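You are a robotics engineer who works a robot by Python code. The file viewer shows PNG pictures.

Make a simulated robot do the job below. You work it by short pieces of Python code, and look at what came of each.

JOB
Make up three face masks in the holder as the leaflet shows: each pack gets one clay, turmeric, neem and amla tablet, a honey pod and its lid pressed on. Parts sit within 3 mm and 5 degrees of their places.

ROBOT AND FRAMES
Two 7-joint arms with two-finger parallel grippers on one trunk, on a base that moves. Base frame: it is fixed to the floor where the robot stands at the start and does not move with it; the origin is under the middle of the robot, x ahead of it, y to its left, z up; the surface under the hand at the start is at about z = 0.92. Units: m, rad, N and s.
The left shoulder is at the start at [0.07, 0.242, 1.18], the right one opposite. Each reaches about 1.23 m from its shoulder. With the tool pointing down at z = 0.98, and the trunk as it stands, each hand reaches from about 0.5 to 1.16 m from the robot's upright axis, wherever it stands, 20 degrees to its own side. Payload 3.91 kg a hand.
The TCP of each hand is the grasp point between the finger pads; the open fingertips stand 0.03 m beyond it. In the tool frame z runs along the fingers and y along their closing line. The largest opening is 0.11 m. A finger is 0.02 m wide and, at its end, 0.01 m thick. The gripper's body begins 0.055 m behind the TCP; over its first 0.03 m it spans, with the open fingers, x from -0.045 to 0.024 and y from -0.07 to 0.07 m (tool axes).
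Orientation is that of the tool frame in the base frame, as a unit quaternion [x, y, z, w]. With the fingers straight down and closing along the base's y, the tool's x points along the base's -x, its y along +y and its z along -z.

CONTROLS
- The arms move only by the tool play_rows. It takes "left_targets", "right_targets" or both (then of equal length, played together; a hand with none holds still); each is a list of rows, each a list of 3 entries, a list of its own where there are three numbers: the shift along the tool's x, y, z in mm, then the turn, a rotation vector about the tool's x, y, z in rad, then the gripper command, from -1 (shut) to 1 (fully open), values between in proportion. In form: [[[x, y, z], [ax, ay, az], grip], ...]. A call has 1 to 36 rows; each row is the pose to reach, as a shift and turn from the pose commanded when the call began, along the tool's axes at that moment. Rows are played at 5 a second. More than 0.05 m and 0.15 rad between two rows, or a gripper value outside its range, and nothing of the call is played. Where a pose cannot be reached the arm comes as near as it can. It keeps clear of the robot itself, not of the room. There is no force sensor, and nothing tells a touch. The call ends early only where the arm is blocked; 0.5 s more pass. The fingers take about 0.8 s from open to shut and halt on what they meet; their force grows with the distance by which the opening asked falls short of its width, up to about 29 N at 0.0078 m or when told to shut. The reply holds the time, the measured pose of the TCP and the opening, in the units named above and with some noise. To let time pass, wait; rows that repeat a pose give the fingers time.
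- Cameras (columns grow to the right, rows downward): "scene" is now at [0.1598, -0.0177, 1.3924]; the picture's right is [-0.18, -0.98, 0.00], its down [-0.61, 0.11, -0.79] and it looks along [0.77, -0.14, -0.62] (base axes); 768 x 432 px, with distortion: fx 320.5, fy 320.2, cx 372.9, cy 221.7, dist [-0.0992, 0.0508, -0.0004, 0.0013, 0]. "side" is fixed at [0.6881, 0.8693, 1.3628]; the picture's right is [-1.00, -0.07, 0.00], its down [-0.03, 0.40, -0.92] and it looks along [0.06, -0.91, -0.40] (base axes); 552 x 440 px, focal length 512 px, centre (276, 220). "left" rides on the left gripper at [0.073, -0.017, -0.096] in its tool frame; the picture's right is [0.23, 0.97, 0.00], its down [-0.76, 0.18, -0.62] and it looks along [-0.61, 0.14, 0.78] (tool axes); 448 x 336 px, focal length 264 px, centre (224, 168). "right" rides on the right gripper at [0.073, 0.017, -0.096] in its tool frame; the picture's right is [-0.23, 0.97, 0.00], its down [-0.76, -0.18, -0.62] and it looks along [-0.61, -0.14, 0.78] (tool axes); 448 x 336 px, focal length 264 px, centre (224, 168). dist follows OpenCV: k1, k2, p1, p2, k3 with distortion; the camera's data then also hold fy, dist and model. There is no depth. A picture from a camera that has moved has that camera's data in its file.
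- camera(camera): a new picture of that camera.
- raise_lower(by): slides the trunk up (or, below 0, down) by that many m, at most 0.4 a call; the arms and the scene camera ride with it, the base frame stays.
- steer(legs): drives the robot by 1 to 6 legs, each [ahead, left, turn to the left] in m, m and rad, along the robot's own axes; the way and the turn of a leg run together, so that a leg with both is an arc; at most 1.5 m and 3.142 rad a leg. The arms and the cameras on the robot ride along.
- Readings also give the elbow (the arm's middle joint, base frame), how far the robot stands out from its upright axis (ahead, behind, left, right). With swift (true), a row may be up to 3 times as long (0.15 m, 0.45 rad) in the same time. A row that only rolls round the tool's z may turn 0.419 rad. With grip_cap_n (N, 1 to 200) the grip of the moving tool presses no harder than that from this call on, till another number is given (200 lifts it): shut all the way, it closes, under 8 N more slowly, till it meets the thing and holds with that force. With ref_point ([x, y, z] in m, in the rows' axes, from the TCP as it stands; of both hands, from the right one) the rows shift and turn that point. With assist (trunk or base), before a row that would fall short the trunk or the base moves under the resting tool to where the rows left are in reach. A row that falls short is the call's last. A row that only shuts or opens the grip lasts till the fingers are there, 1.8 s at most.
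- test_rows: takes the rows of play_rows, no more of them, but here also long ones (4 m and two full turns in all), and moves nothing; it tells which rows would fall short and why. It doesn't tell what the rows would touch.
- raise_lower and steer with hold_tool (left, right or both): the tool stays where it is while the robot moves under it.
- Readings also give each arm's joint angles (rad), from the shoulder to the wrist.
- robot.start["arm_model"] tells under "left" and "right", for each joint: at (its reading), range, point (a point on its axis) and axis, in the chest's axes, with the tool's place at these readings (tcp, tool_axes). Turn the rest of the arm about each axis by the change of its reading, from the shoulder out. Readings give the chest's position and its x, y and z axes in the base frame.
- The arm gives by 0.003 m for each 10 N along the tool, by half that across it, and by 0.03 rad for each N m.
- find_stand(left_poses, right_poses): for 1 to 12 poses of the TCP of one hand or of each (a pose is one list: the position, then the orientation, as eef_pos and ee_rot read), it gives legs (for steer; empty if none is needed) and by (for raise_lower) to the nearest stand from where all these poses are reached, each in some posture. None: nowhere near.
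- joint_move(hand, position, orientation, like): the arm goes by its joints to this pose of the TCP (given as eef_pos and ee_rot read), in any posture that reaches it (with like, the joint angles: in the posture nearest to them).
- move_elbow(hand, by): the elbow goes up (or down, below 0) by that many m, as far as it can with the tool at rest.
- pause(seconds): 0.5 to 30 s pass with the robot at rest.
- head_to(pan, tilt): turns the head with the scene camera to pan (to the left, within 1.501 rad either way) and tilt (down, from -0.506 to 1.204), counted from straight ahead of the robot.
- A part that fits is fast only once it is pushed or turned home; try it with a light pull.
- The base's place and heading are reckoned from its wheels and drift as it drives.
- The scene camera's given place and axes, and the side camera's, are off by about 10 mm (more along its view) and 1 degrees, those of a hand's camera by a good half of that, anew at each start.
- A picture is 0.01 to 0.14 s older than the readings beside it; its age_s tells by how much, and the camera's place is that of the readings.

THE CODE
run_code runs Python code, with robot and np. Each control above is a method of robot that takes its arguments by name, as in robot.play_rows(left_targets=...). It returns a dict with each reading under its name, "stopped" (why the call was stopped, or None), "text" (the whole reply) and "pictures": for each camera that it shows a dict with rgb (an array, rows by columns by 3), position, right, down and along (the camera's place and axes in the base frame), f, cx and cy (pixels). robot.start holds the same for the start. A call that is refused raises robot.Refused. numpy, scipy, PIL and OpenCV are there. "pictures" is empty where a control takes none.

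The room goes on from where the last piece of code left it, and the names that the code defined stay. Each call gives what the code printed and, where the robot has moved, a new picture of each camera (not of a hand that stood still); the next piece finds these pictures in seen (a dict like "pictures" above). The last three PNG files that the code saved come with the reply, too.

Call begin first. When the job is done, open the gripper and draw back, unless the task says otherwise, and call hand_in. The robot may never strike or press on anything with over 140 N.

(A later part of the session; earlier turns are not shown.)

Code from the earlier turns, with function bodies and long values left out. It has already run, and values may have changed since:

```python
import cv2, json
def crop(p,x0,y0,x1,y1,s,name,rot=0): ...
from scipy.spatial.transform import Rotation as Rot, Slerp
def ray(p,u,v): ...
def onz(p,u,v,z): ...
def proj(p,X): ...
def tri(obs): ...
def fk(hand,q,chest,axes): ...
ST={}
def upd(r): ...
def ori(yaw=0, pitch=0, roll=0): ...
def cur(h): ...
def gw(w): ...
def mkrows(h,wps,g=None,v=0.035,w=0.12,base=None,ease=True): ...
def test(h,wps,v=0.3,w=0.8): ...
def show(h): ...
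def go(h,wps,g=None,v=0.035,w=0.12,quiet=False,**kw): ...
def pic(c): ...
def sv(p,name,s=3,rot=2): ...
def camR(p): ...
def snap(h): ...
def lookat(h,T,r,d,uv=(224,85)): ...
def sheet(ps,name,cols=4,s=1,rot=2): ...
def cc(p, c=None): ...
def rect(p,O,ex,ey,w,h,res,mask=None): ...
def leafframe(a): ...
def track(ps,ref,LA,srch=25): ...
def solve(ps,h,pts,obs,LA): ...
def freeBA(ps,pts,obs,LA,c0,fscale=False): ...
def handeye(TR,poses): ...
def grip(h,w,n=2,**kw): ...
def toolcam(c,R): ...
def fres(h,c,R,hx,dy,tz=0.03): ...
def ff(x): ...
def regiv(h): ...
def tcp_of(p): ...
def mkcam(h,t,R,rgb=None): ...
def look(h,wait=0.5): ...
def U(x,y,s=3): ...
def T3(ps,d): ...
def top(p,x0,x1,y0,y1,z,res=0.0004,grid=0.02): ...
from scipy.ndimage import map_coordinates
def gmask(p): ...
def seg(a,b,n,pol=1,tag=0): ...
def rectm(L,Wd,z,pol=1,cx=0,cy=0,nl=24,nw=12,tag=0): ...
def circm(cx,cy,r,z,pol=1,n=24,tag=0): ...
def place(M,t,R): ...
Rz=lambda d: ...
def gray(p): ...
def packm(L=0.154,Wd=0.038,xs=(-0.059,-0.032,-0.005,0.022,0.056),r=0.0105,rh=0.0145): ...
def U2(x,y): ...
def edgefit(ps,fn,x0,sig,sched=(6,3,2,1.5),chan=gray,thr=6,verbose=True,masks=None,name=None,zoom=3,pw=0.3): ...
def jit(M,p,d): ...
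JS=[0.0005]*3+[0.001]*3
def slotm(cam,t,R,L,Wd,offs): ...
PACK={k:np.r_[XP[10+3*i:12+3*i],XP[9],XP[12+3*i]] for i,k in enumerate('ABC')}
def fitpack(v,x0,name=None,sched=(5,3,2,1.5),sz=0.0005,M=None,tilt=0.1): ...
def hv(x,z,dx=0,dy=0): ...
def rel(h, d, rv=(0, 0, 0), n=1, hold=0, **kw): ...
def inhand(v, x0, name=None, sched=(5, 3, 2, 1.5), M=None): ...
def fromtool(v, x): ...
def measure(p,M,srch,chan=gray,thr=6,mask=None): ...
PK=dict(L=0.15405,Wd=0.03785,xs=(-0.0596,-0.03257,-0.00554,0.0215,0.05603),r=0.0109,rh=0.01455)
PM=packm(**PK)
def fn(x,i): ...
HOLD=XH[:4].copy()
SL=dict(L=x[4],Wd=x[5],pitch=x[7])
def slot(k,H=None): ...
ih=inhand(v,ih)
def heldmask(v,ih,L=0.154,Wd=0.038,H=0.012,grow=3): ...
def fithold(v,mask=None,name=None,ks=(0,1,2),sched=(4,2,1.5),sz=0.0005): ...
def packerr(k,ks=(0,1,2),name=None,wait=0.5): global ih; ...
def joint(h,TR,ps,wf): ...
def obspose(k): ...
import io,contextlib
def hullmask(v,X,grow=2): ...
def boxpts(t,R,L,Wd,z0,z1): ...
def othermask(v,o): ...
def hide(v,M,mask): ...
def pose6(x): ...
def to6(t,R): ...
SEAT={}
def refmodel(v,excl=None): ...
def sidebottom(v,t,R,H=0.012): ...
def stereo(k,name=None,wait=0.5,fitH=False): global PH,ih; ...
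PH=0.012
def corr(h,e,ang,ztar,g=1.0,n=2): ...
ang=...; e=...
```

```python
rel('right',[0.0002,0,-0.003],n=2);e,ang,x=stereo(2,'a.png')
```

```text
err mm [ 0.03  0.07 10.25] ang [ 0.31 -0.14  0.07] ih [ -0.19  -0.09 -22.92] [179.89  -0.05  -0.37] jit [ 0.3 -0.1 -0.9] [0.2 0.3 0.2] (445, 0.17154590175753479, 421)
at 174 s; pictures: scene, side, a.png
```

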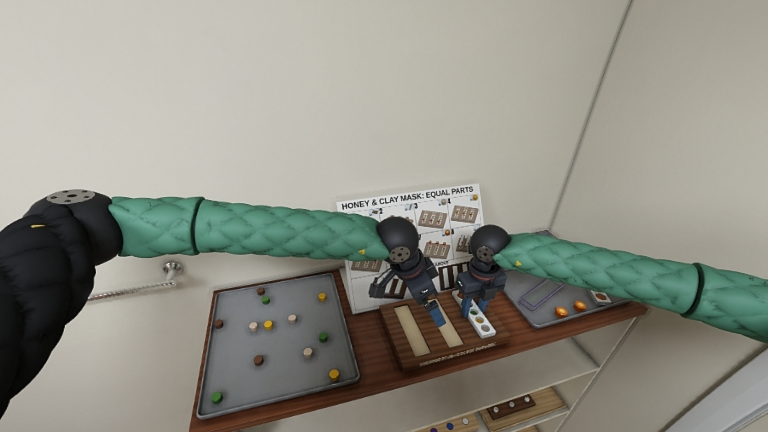

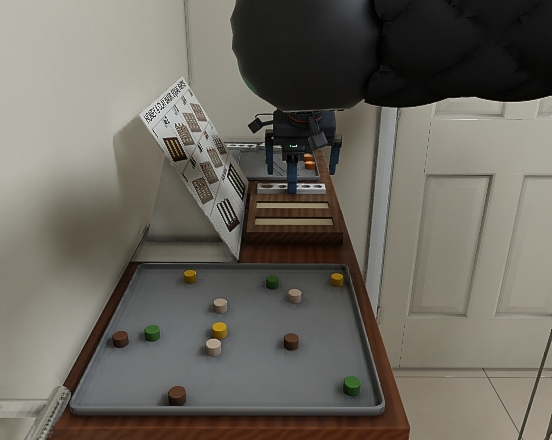

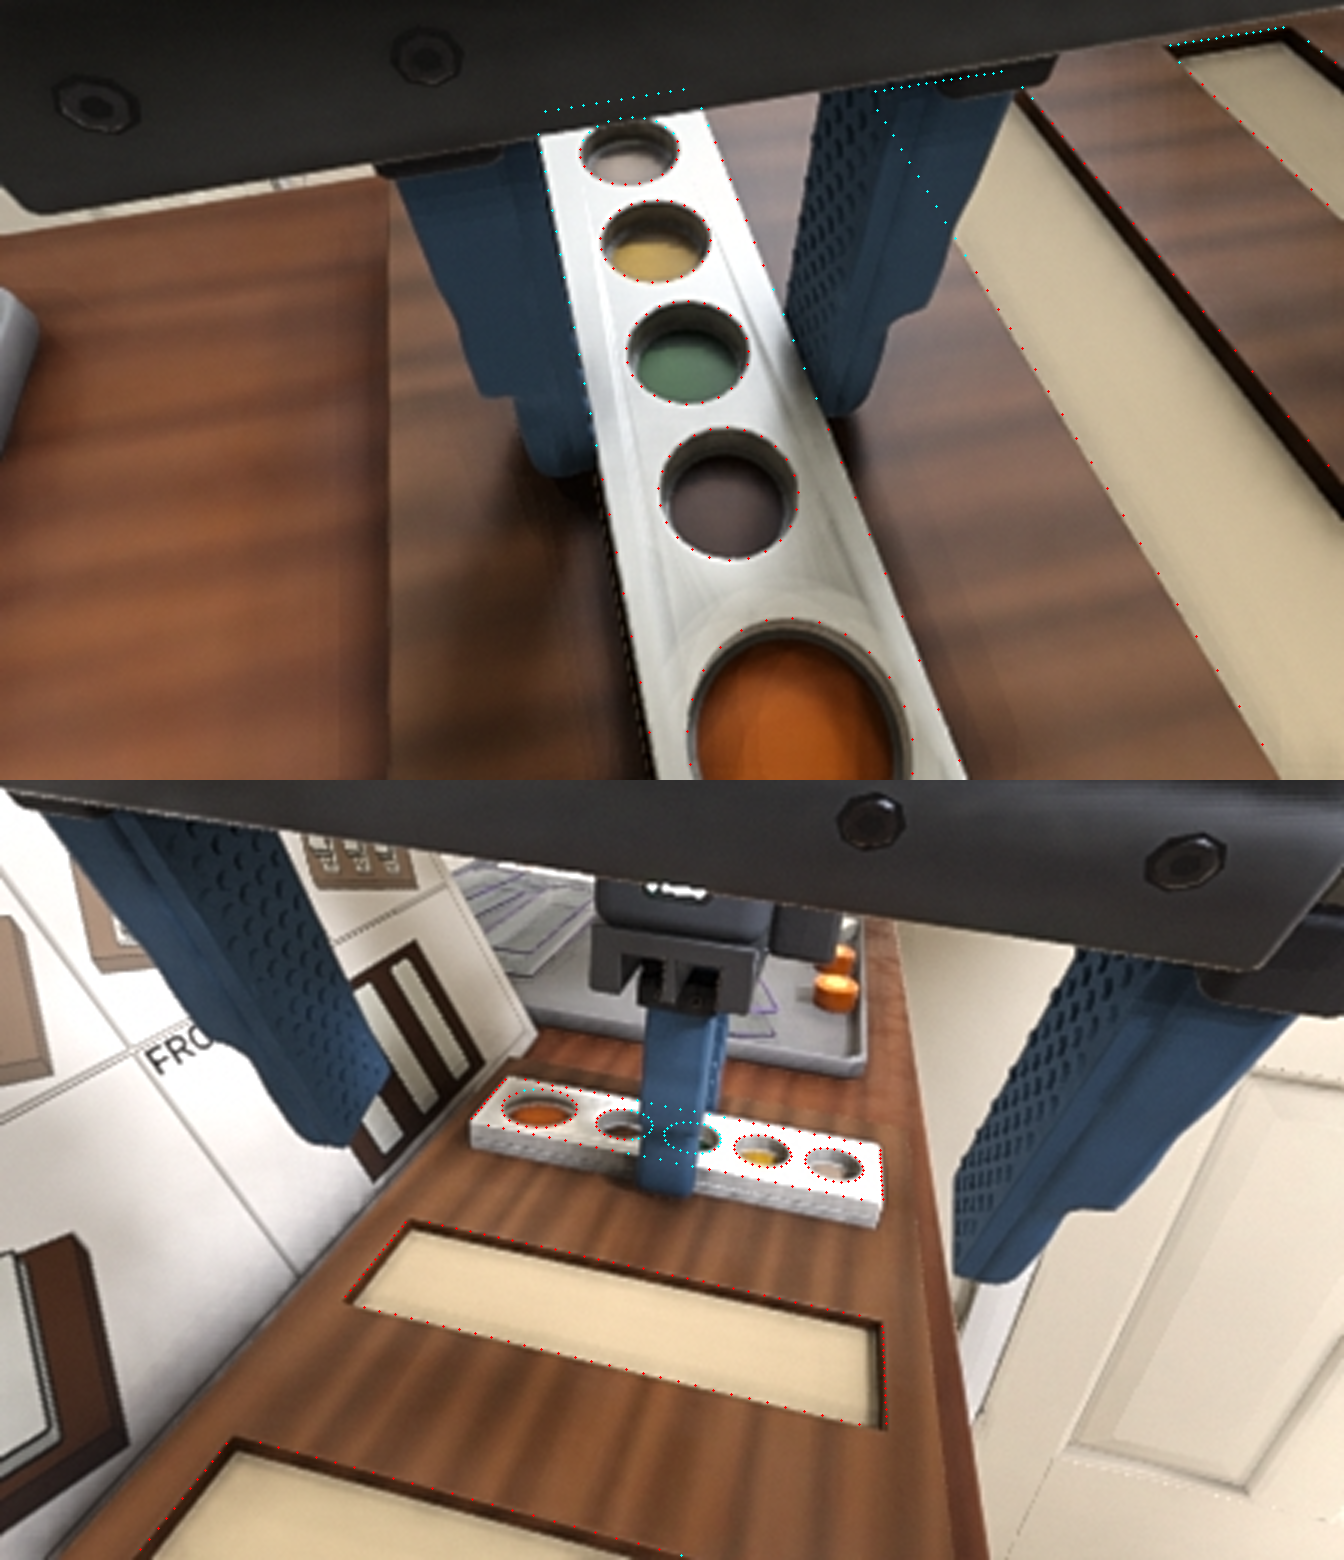

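```python
rel('right',[0,0,-0.0022],n=2);e,ang,x=stereo(2)
grip('right',0.048,2)
rel('right',[0,0,0.05],n=4)
def seated(k,vs,name=None,x0=None,M=None,masks=None):
    M=PM if M is None else M
    refs=[]
    for q in vs:
        Ms=[place(PM,*pose6(SEAT[j])) if j in SEAT else slotm(q,slot(j),Rz(HOLD[3]),SL['L'],SL['Wd'],[0]) for j in range(3) if j!=k]
        refs.append(np.vstack(Ms))
    fn=lambda x,i:jit(np.vstack([place(M,*pose6(x)),refs[i]]),vs[i],x[6+6*i:12+6*i])
    x=edgefit(vs,fn,np.r_[slot(k)+[0,0,0.007],HOLD[3],0,0,np.zeros(6*len(vs))],np.r_[[0.003]*3,[2]*3,JS*len(vs)],sched=(4,2,1.5),pw=1,name=name,masks=masks)
    print('seat err mm',np.round(Rz(HOLD[3]).inv().apply(x[:3]-slot(k))*1000,2),'ang',np.round(x[3:6]-[HOLD[3],0,0],2))
    return x[:6]
v=look('right');o=look('left',0)
x=seated(2,[v,o],'a.png',masks=[None,othermask(o,v)])
```

```text
err mm [-0.78 -0.21  8.09] ang [ 0.25 -0.22  0.04] ih [ -0.15  -0.11 -22.96] [179.89   0.01  -0.34] jit [-0.1 -0.2 -1.1] [0.2 0.3 0.1] (448, 0.17950453863060534, 424)
n 559 med|r| 0.14 inl 537
seat err mm [-0.35 -0.    7.74] ang [ 0.04  0.22 -0.2 ]
at 178 s; pictures: scene, right, side, a.png
```

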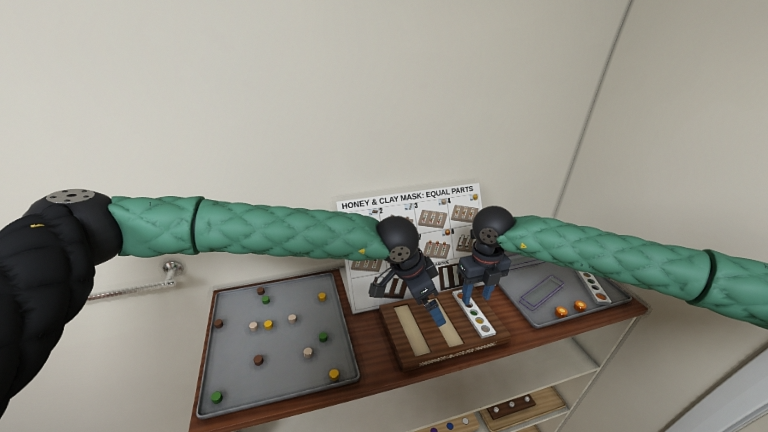

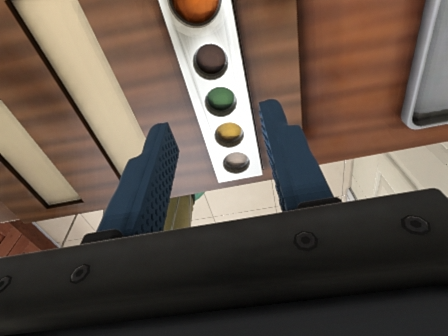

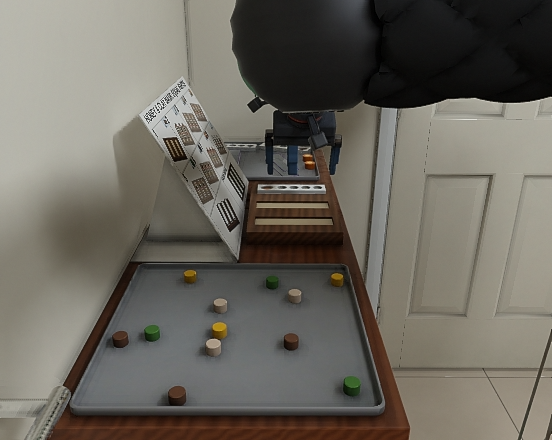

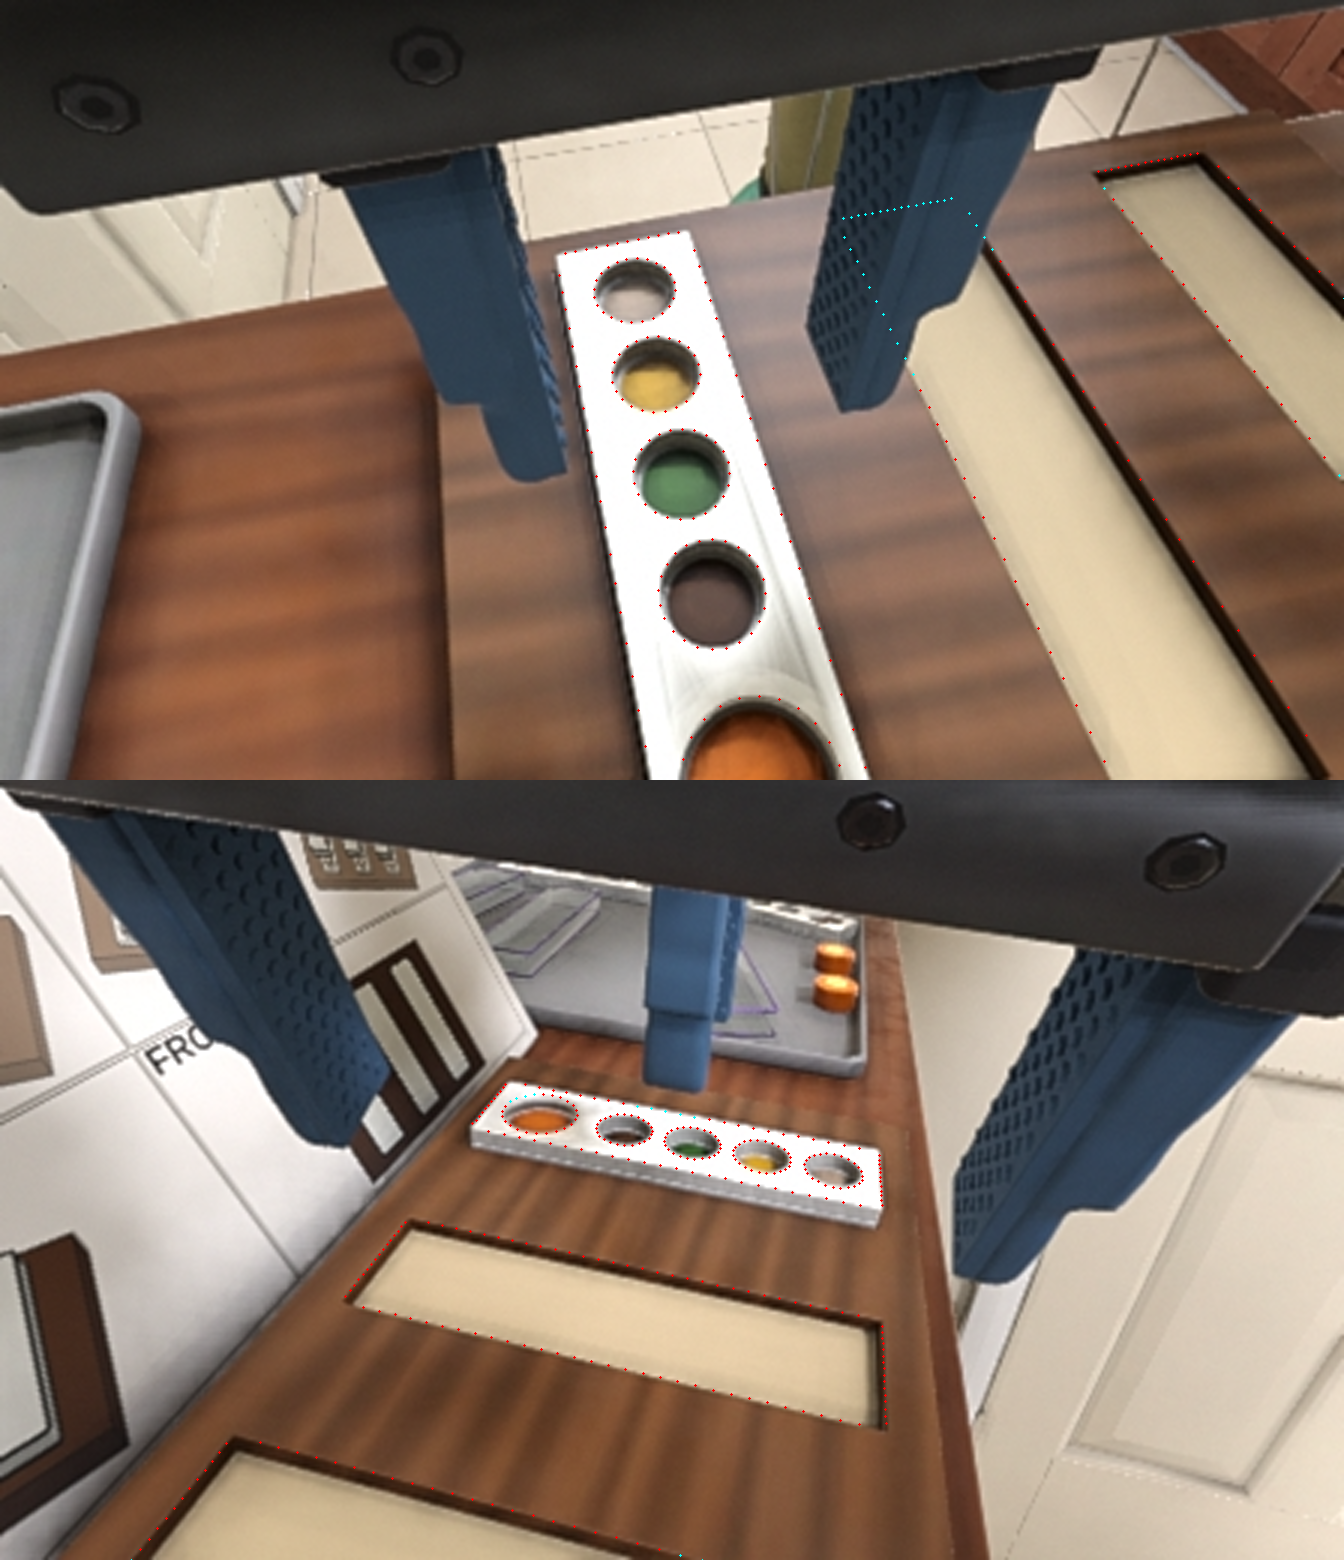

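```python
SEAT[2]=x.copy()
go('left',[obspose(1)])
b=PACK['B']
test('right',[([0.72,-0.45,1.08],ori(-90)),([b[0],b[1],1.04],ori(b[3]-180)),([b[0],b[1],0.958],ori(b[3]-180))])
go('right',[([0.72,-0.30,1.07],ori(-150)),([0.76,-0.50,1.07],ori(-60))],g=gw(0.052))
go('right',[([b[0],-0.58,1.05],ori(b[3]-190))])
if ST['right_elbow'][1]>-0.645:
    go('right',[([b[0],b[1],1.02],ori(b[3]-180))],v=0.025)
    v=look('right');x=fitpack(v,b,'a.png');print(x)
```

```text
left [ 0.6859 -0.0241  1.0658] yaw,roll,pitch [-86.12  -0.12  25.1 ] w 0.1101 elbow [0.653, 0.513, 1.4624] q [1.805, 0.265, -2.037, 1.95, -1.58, 0.679, -2.981]
every row is in reach
right [ 0.7612 -0.4993  1.072 ] yaw,roll,pitch [-59.65   0.03  -0.41] w 0.0527 elbow [0.268, -0.6084, 1.3081] q [1.093, 1.375, -1.173, 1.691, -1.67, 1.506, -1.798]
right [ 0.7505 -0.5798  1.048 ] yaw,roll,pitch [-27.07  -0.17   0.28] w 0.0527 elbow [0.2431, -0.6126, 1.3121] q [1.054, 1.412, -1.176, 1.576, -1.662, 1.449, -2.512]
right [ 0.7559 -0.6513  1.0226] yaw,roll,pitch [-17.14   0.32  -0.16] w 0.0527 elbow [0.2495, -0.6091, 1.3077] q [1.124, 1.405, -1.283, 1.414, -1.618, 1.4, -2.836]
n 158 med|r| 0.09 inl 154
[  0.753   -0.6502   0.9364 163.0032   0.0013   0.0177]
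at 187 s; pictures: scene, right, left, side, a.png
```

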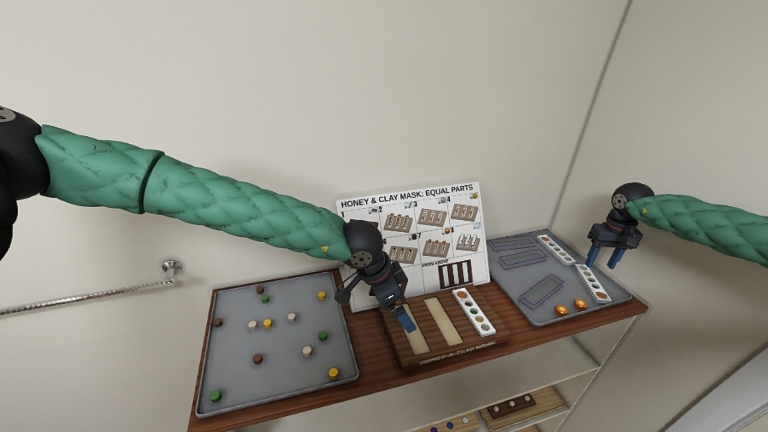

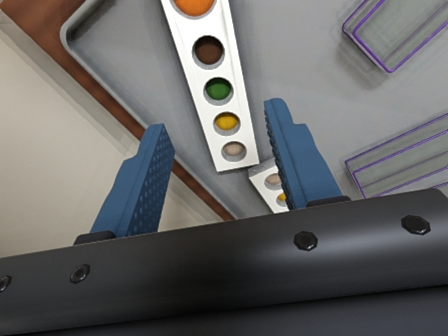

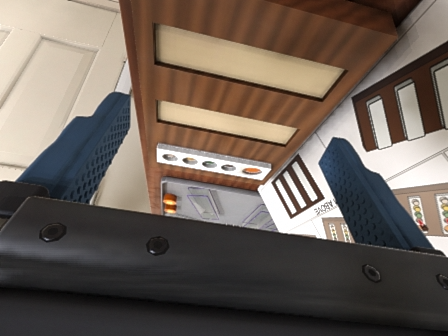

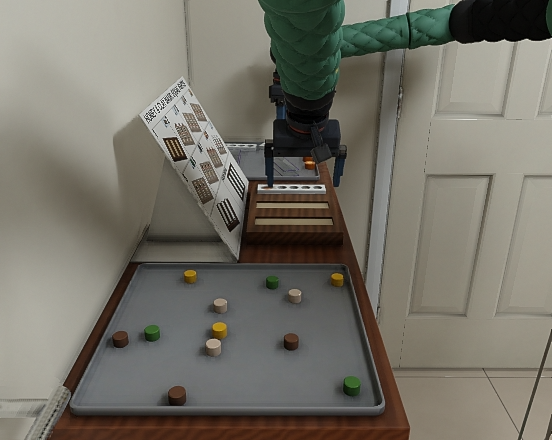

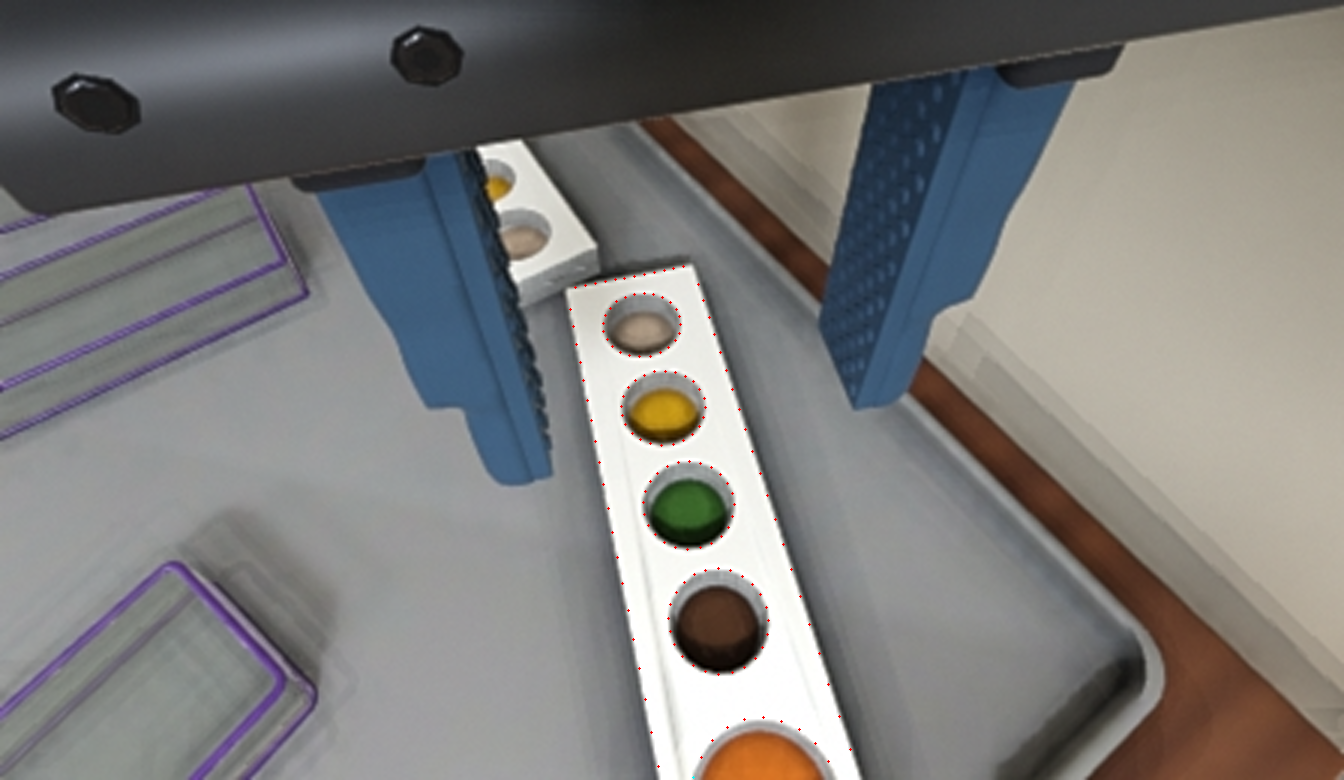

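```python
def obspose(k):
    return slot(k)+Rz(HOLD[3]).apply([-0.03,0.15,0.115]),ori(HOLD[3]-72,25)
def graspack(x,ref,flip=180):
    global ih
    go('right',[(hv(x,0.975),ori(x[3]-flip))],v=0.015,quiet=True)
    v=look('right');x=fitpack(v,x);print(x, 'rel',Rz(x[3]).inv().apply(v['t']-x[:3]))
    for it in range(3):
        go('right',[(hv(x,x[2]+0.0228),ori(x[3]-flip))],v=0.007,quiet=True)
        v=look('right');x=fitpack(v,x,sz=0.002);r=Rz(x[3]).inv().apply(v['t']-x[:3]);print(x, 'rel',r)
        if abs(r[1])<0.001 and abs(r[2]-0.0228)<0.0009 and abs(r[0])<0.002: break
    print('w',grip('right',0,n=1,grip_cap_n=15))
    rel('right',[0,0,0.06],n=6)
    v=look('right');show('right')
    ih=inhand(v,[0,0,-0.023,flip,0,0],'a.png');print(ih)
graspack(x,b)
go('left',[(cur('left')[0]+[0,0.02,0.02],ori(-60,25))]);go('left',[obspose(1)]);print(obspose(1)[0])
```

```text
n 161 med|r| 0.10 inl 160
[  0.7518  -0.6495   0.9363 163.0341  -0.      -0.0206] rel [-0.0008  0.0003  0.0379]
n 140 med|r| 0.11 inl 139
[  0.7516  -0.6497   0.9368 162.9395  -0.0001  -0.0104] rel [0.0003 0.0014 0.0233]
n 140 med|r| 0.11 inl 139
[  0.7515  -0.6496   0.9372 162.9911  -0.0015  -0.0037] rel [0.     0.0004 0.022 ]
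w 0.0375
right [ 0.7506 -0.6488  1.0189] yaw,roll,pitch [-17.2    0.55  -0.15] w 0.0378 elbow [0.2474, -0.6128, 1.3074] q [1.096, 1.408, -1.26, 1.422, -1.618, 1.395, -2.833]
n 120 med|r| 0.14 inl 120
[  0.0002  -0.      -0.0213 180.0341   0.1357  -0.0924]
left [ 0.6879 -0.0042  1.0845] yaw,roll,pitch [-59.74   0.06  25.15] w 0.1101 elbow [0.6445, 0.5191, 1.4883] q [1.859, 0.279, -2.051, 2.039, -1.866, 0.764, -2.286]
left [ 0.6704 -0.0043  1.0638] yaw,roll,pitch [-68.28   0.04  24.96] w 0.1101 elbow [0.6439, 0.5188, 1.4758] q [1.836, 0.276, -2.07, 2.049, -1.854, 0.716, -2.431]
[ 0.6692 -0.0056  1.0641]
at 197 s; pictures: scene, right, left, side, a.png
```

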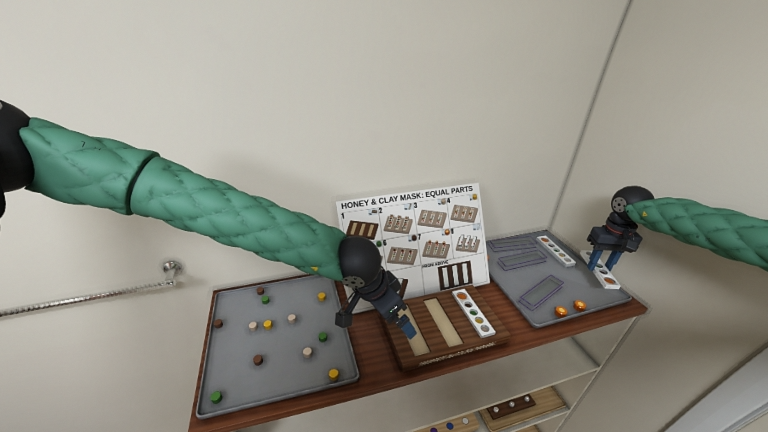

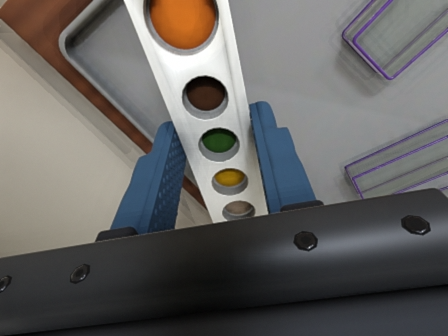

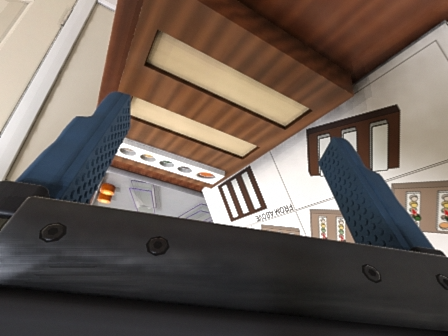

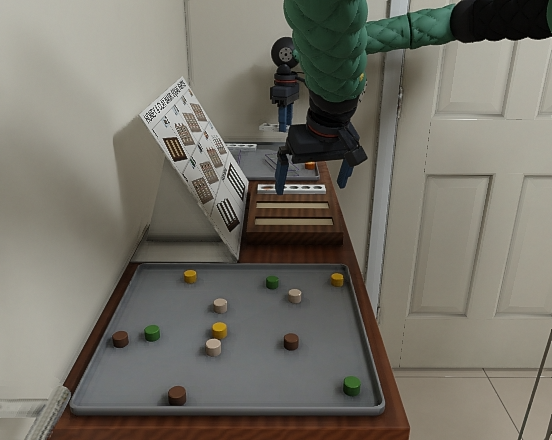

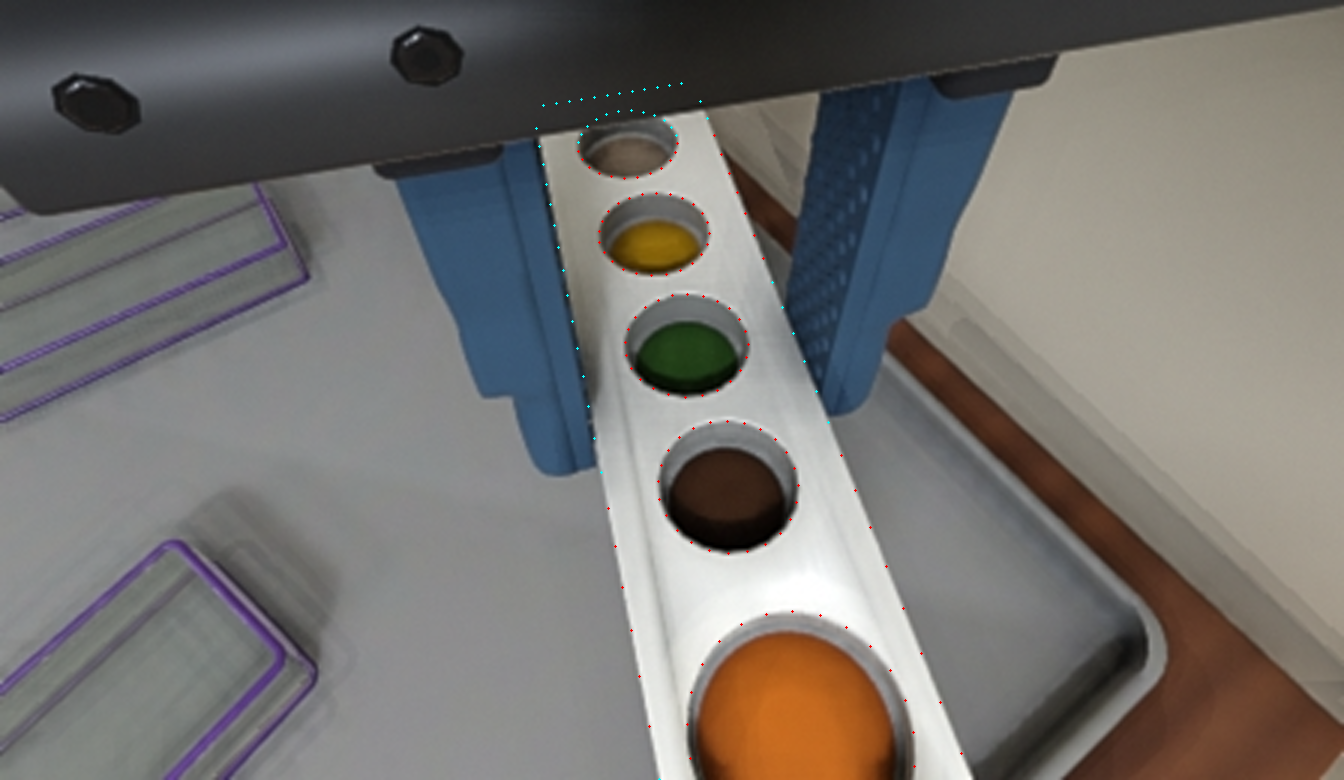

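```python
def obspose(k):
    return slot(k)+Rz(HOLD[3]).apply([-0.017,0.15,0.115]),ori(HOLD[3]-82,25)
go('left',[obspose(1)])
sp=slot(1)
go('right',[([0.76,-0.55,1.06],ori(-60)),([0.72,-0.42,1.06],ori(-150))],v=0.025,w=0.1)
go('right',[([sp[0],sp[1],1.05],ori(HOLD[3]-180))],v=0.025)
go('right',[([sp[0],sp[1],0.998],ori(HOLD[3]-180))],v=0.012)
e,ang,x=stereo(1)
def servo_in(k):
    global e,ang,x
    corr('right',e,ang,0.019);e,ang,x=stereo(k)
    corr('right',e,ang,0.0142,0.7);e,ang,x=stereo(k)
    for it in range(10):
        eh=Rz(HOLD[3]).inv().apply(e)
        if abs(eh[0])<0.00035 and abs(eh[1])<0.0004 and abs(ang[2])<0.2 and e[2]<0.0142: return True
        corr('right',e,ang*[0,0,abs(ang[2])>0.15],e[2]-0.5*(e[2]-0.0133),0.7,1);e,ang,x=stereo(k)
    return False
print(servo_in(1));e,ang,x=stereo(1,'a.png',0)
```

```text
left [ 0.6825 -0.0051  1.0645] yaw,roll,pitch [-77.77   0.04  24.89] w 0.1101 elbow [0.6463, 0.5221, 1.4778] q [1.847, 0.283, -2.08, 2.005, -1.7, 0.66, -2.731]
right [ 0.7185 -0.419   1.0583] yaw,roll,pitch [-149.73    0.08    0.14] w 0.0378 elbow [0.2495, -0.6124, 1.3043] q [1.059, 1.401, -1.187, 1.894, -1.696, 1.48, -0.044]
right [ 0.7108 -0.1534  1.0488] yaw,roll,pitch [-175.99    0.     -0.  ] w 0.0378 elbow [0.3911, -0.5478, 1.2376] q [1.101, 1.086, -1.234, 2.108, -1.806, 1.604, 0.915]
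right [ 0.7114 -0.1537  0.9975] yaw,roll,pitch [-175.87    0.     -0.  ] w 0.0378 elbow [0.3889, -0.543, 1.2222] q [1.063, 1.079, -1.285, 2.08, -1.866, 1.536, 0.906]
err mm [-0.43 -1.04 28.93] ang [0.34 0.   0.03] ih [  0.24  -0.04 -21.16] [180.02   0.18  -0.23] jit [ 0.5  0.3 -0.6] [-0.   0.4  0.2] (688, 0.2013742610194343, 633)
err mm [ 0.11 -0.05 20.04] ang [-0.13 -0.24  0.02] ih [  0.27  -0.07 -21.19] [180.02   0.33  -0.16] jit [ 0.2 -0.  -0.6] [-0.1  0.7 -0.2] (671, 0.18290970485781405, 648)
err mm [-0.22 -0.04 13.97] ang [-0.19 -0.26  0.06] ih [  0.24  -0.06 -21.17] [180.03   0.3   -0.21] jit [-0.2 -0.1 -0.5] [ 0.1  0.7 -0.3] (666, 0.17899434954786253, 645)
True
err mm [-0.3  -0.06 14.02] ang [-0.18 -0.3   0.09] ih [  0.24  -0.05 -21.16] [180.03   0.26  -0.23] jit [-0.4 -0.2 -0.4] [ 0.   0.6 -0. ] (664, 0.19526088934059554, 616)
at 210 s; pictures: scene, right, left, side, a.png
```

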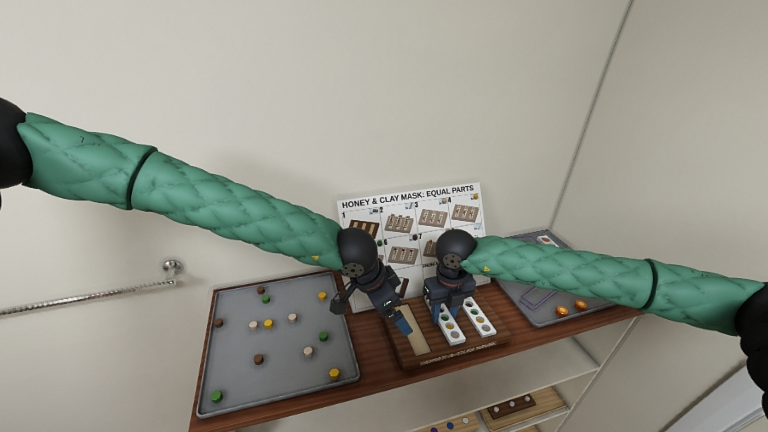

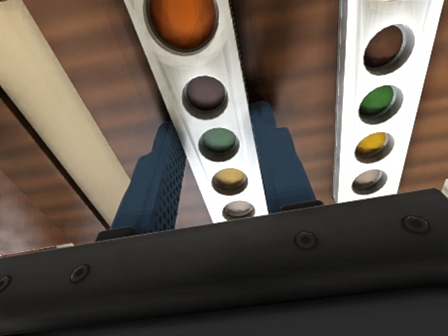

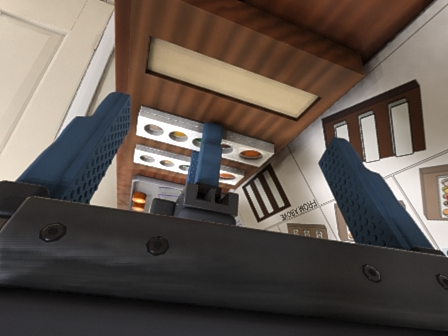

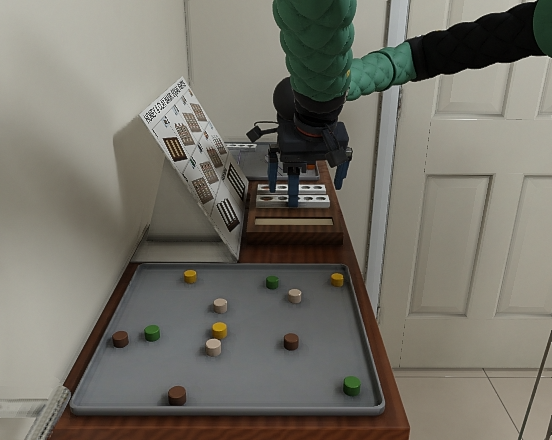

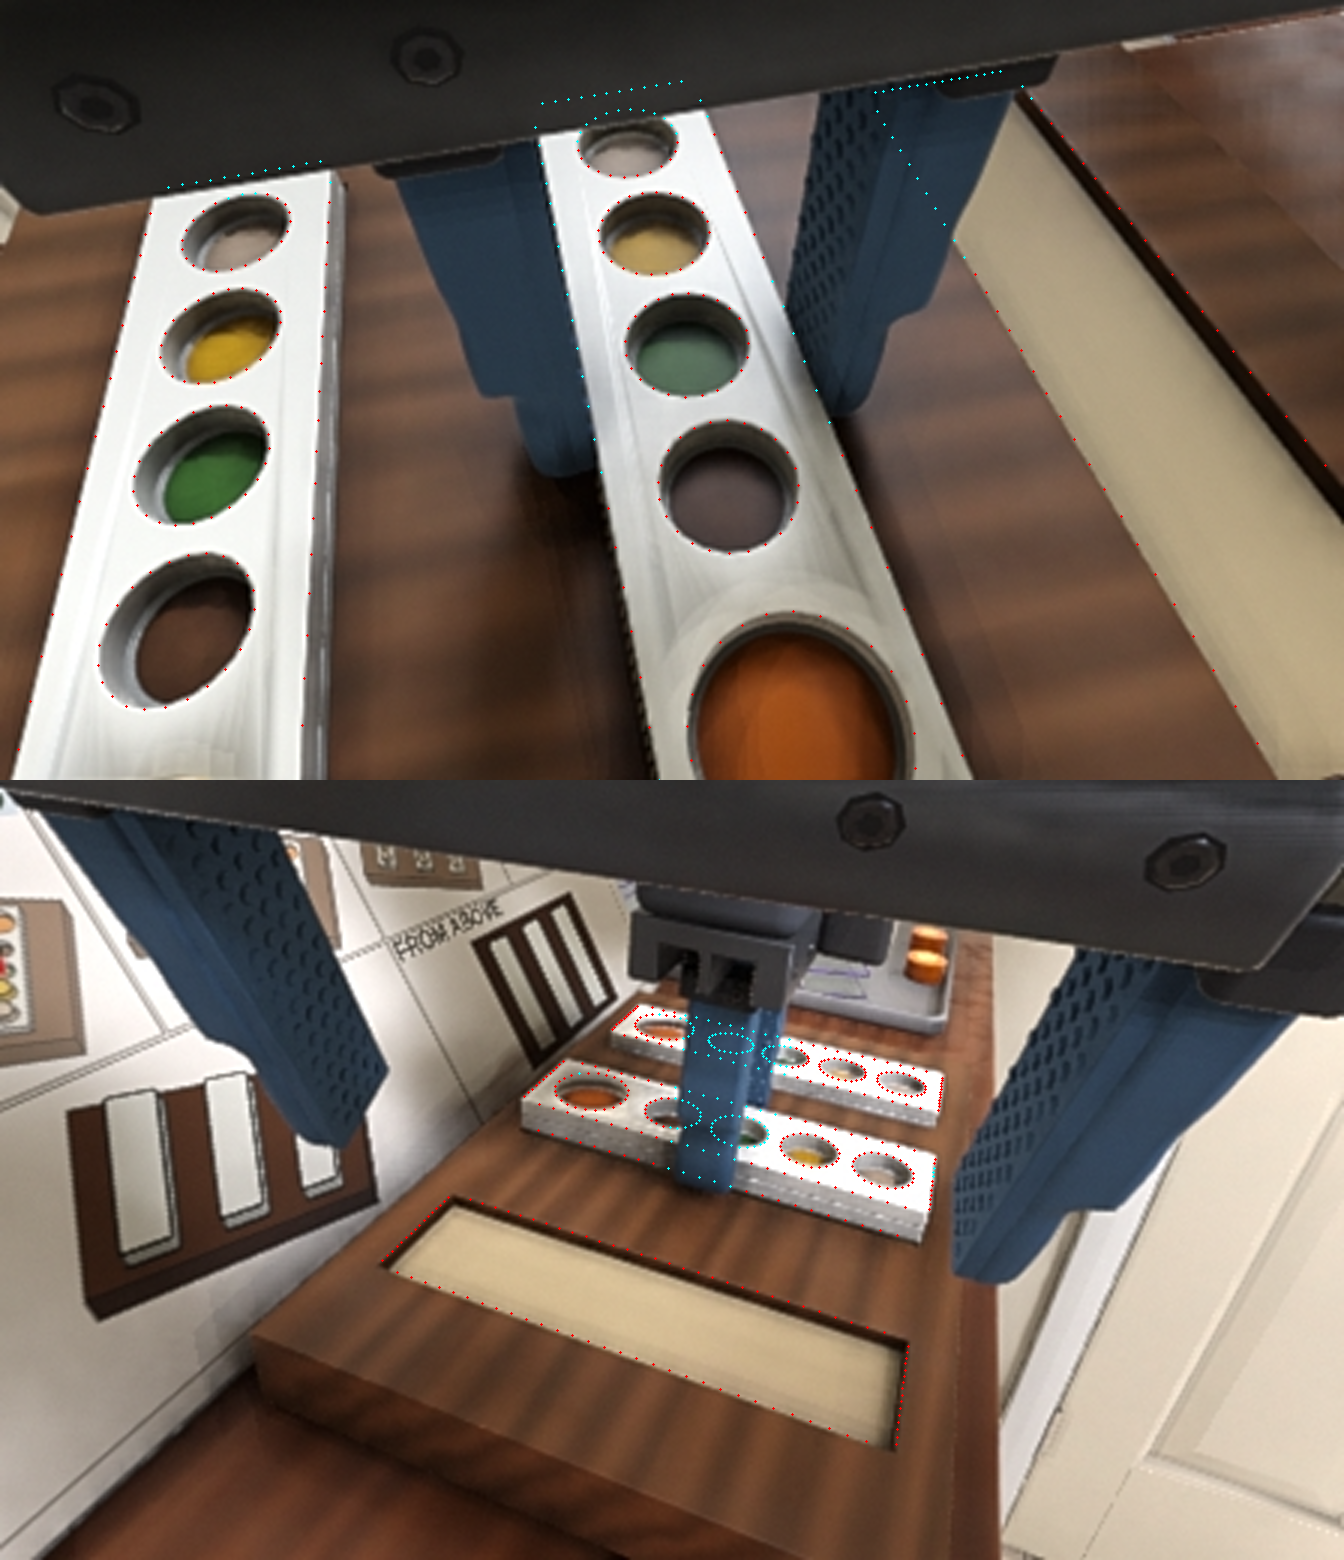

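```python
rel('right',[0.0002,0,-0.0038],n=3);e,ang,x=stereo(1,'a.png')
```

```text
err mm [ 0.93 -0.31 11.31] ang [ 0.15 -0.26  0.03] ih [  0.24  -0.05 -21.06] [180.01   0.27  -0.54] jit [ 0.2  0.7 -1. ] [ 0.   0.7 -0.3] (643, 0.17640361818254377, 607)
at 212 s; pictures: scene, side, a.png
```

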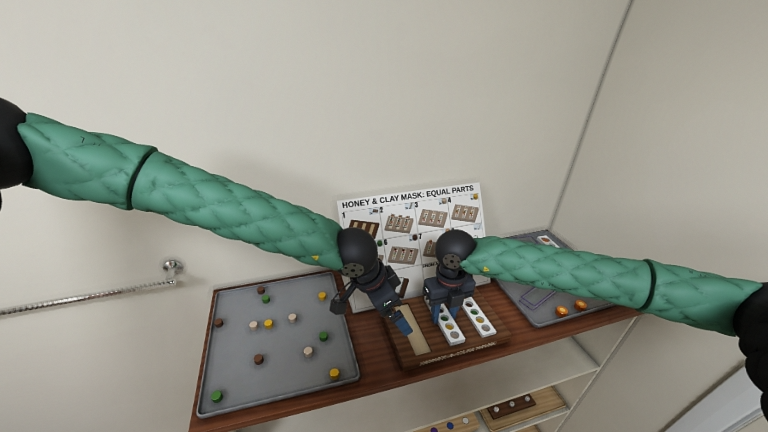

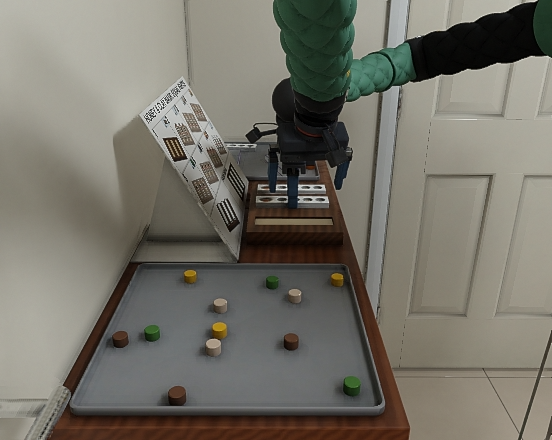

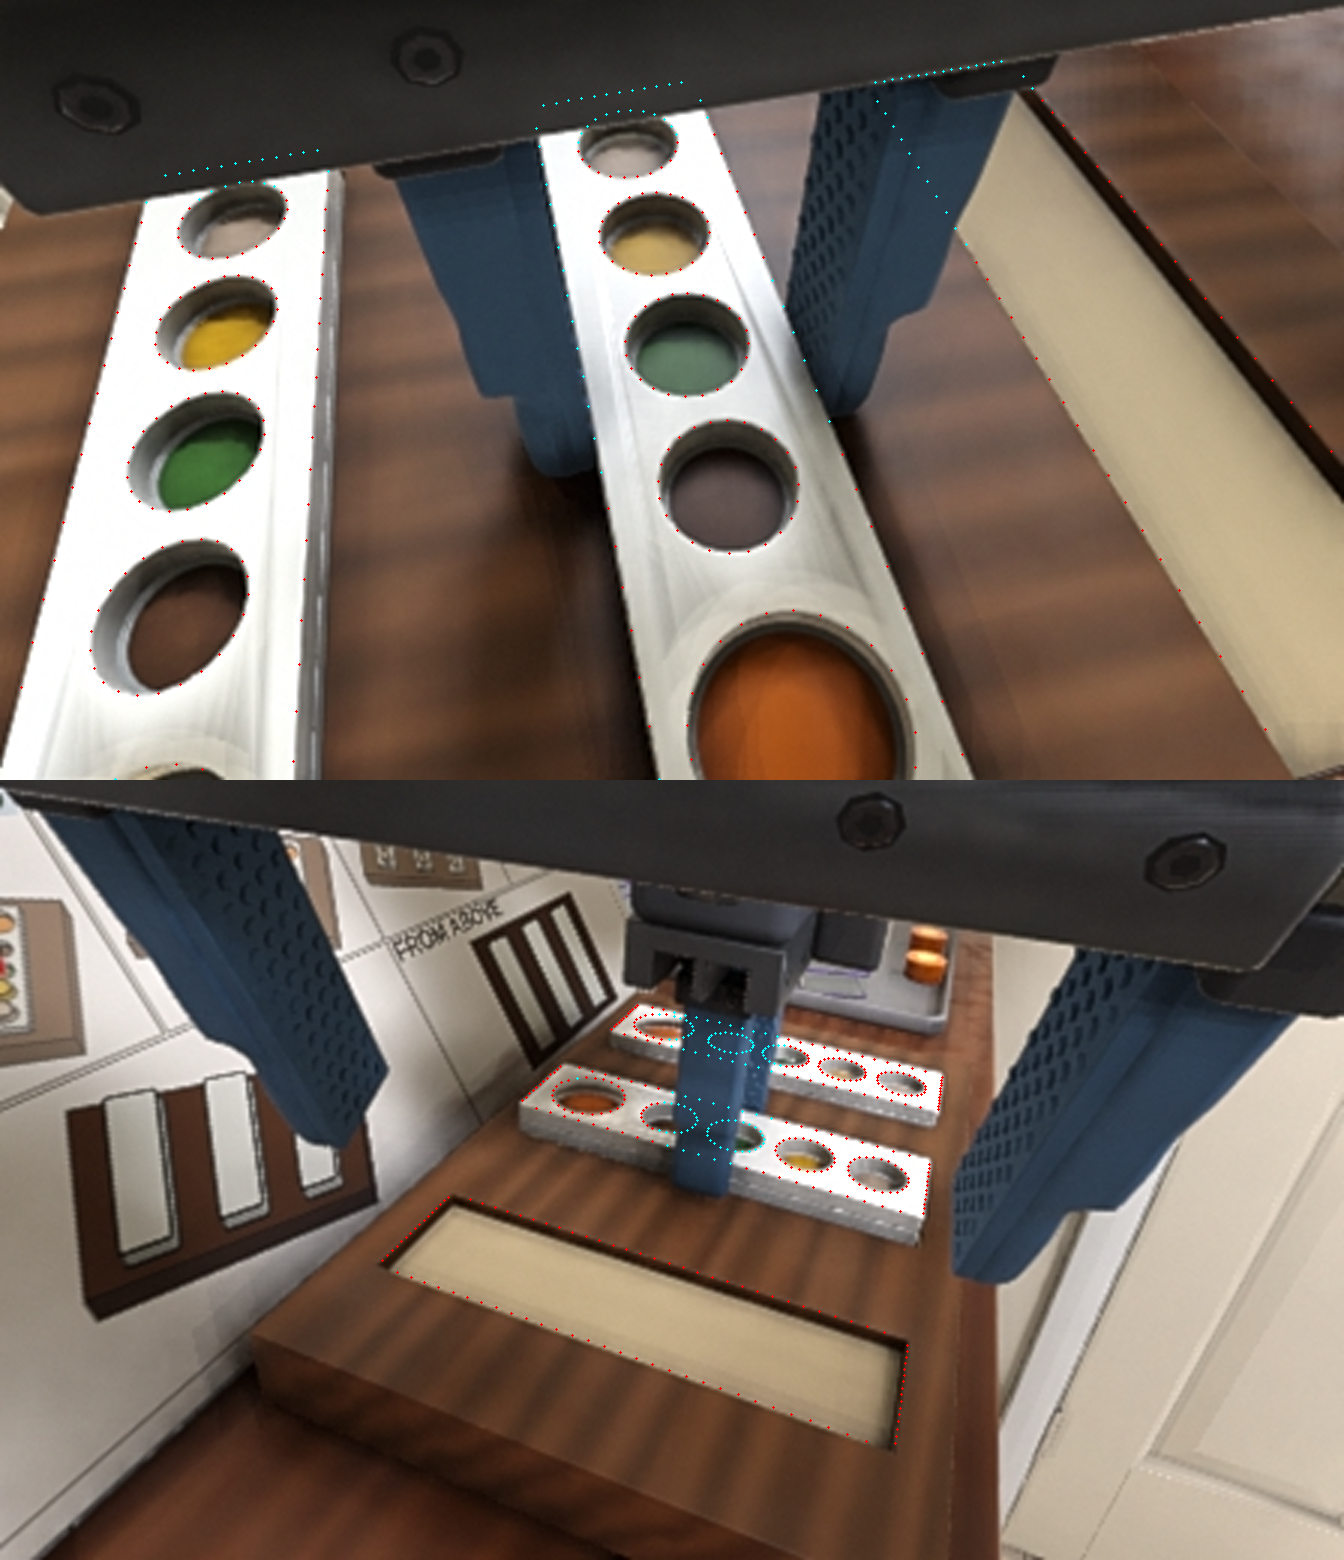

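```python
rel('right',[-0.001,0.0002,-0.0005],n=2);e,ang,x=stereo(1)
```

```text
err mm [-0.75  0.7  10.66] ang [ 0.09 -0.07 -0.05] ih [  0.22  -0.03 -21.01] [180.     0.23  -0.61] jit [-0.  -0.4 -0.6] [-0.1  0.6 -0.2] (641, 0.18019478430031027, 602)
at 213 s; pictures: scene, side
```

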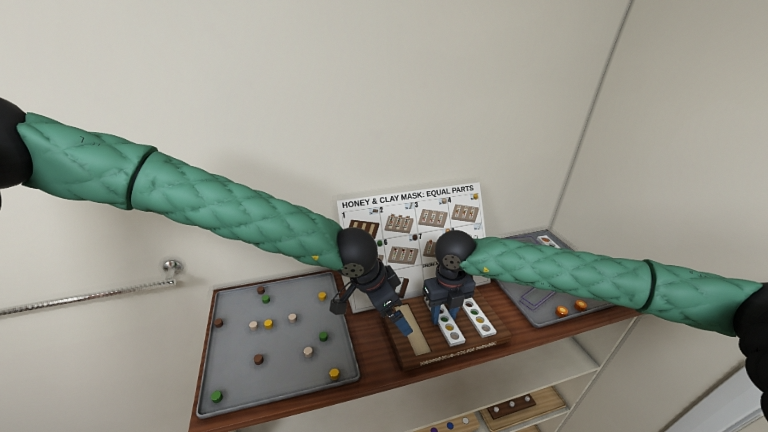

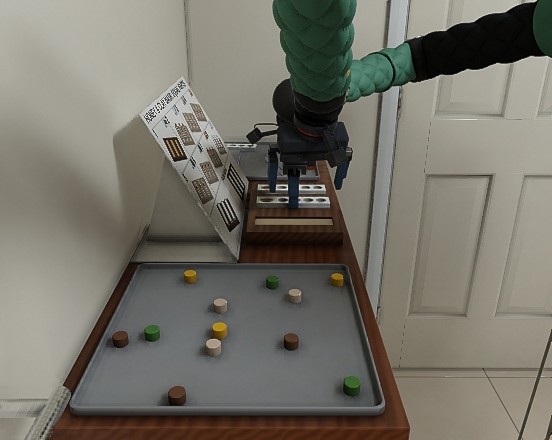

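```python
rel('right',[0.0003,-0.0003,-0.0012],n=2);e,ang,x=stereo(1)
grip('right',0.048,2)
rel('right',[0,0,0.05],n=4)
v=look('right');o=look('left',0)
x=seated(1,[v,o],'a.png',masks=[None,othermask(o,v)])
```

```text
err mm [-0.86  0.7  10.06] ang [ 0.13 -0.16 -0.09] ih [  0.19  -0.01 -20.97] [179.98   0.17  -0.64] jit [ 0.1 -0.4 -0.2] [-0.1  0.6 -0.3] (637, 0.17662251144458516, 615)
n 758 med|r| 0.15 inl 721
seat err mm [-0.69  0.41  7.77] ang [-0.06  0.08 -0.09]
at 217 s; pictures: scene, right, side, a.png
```

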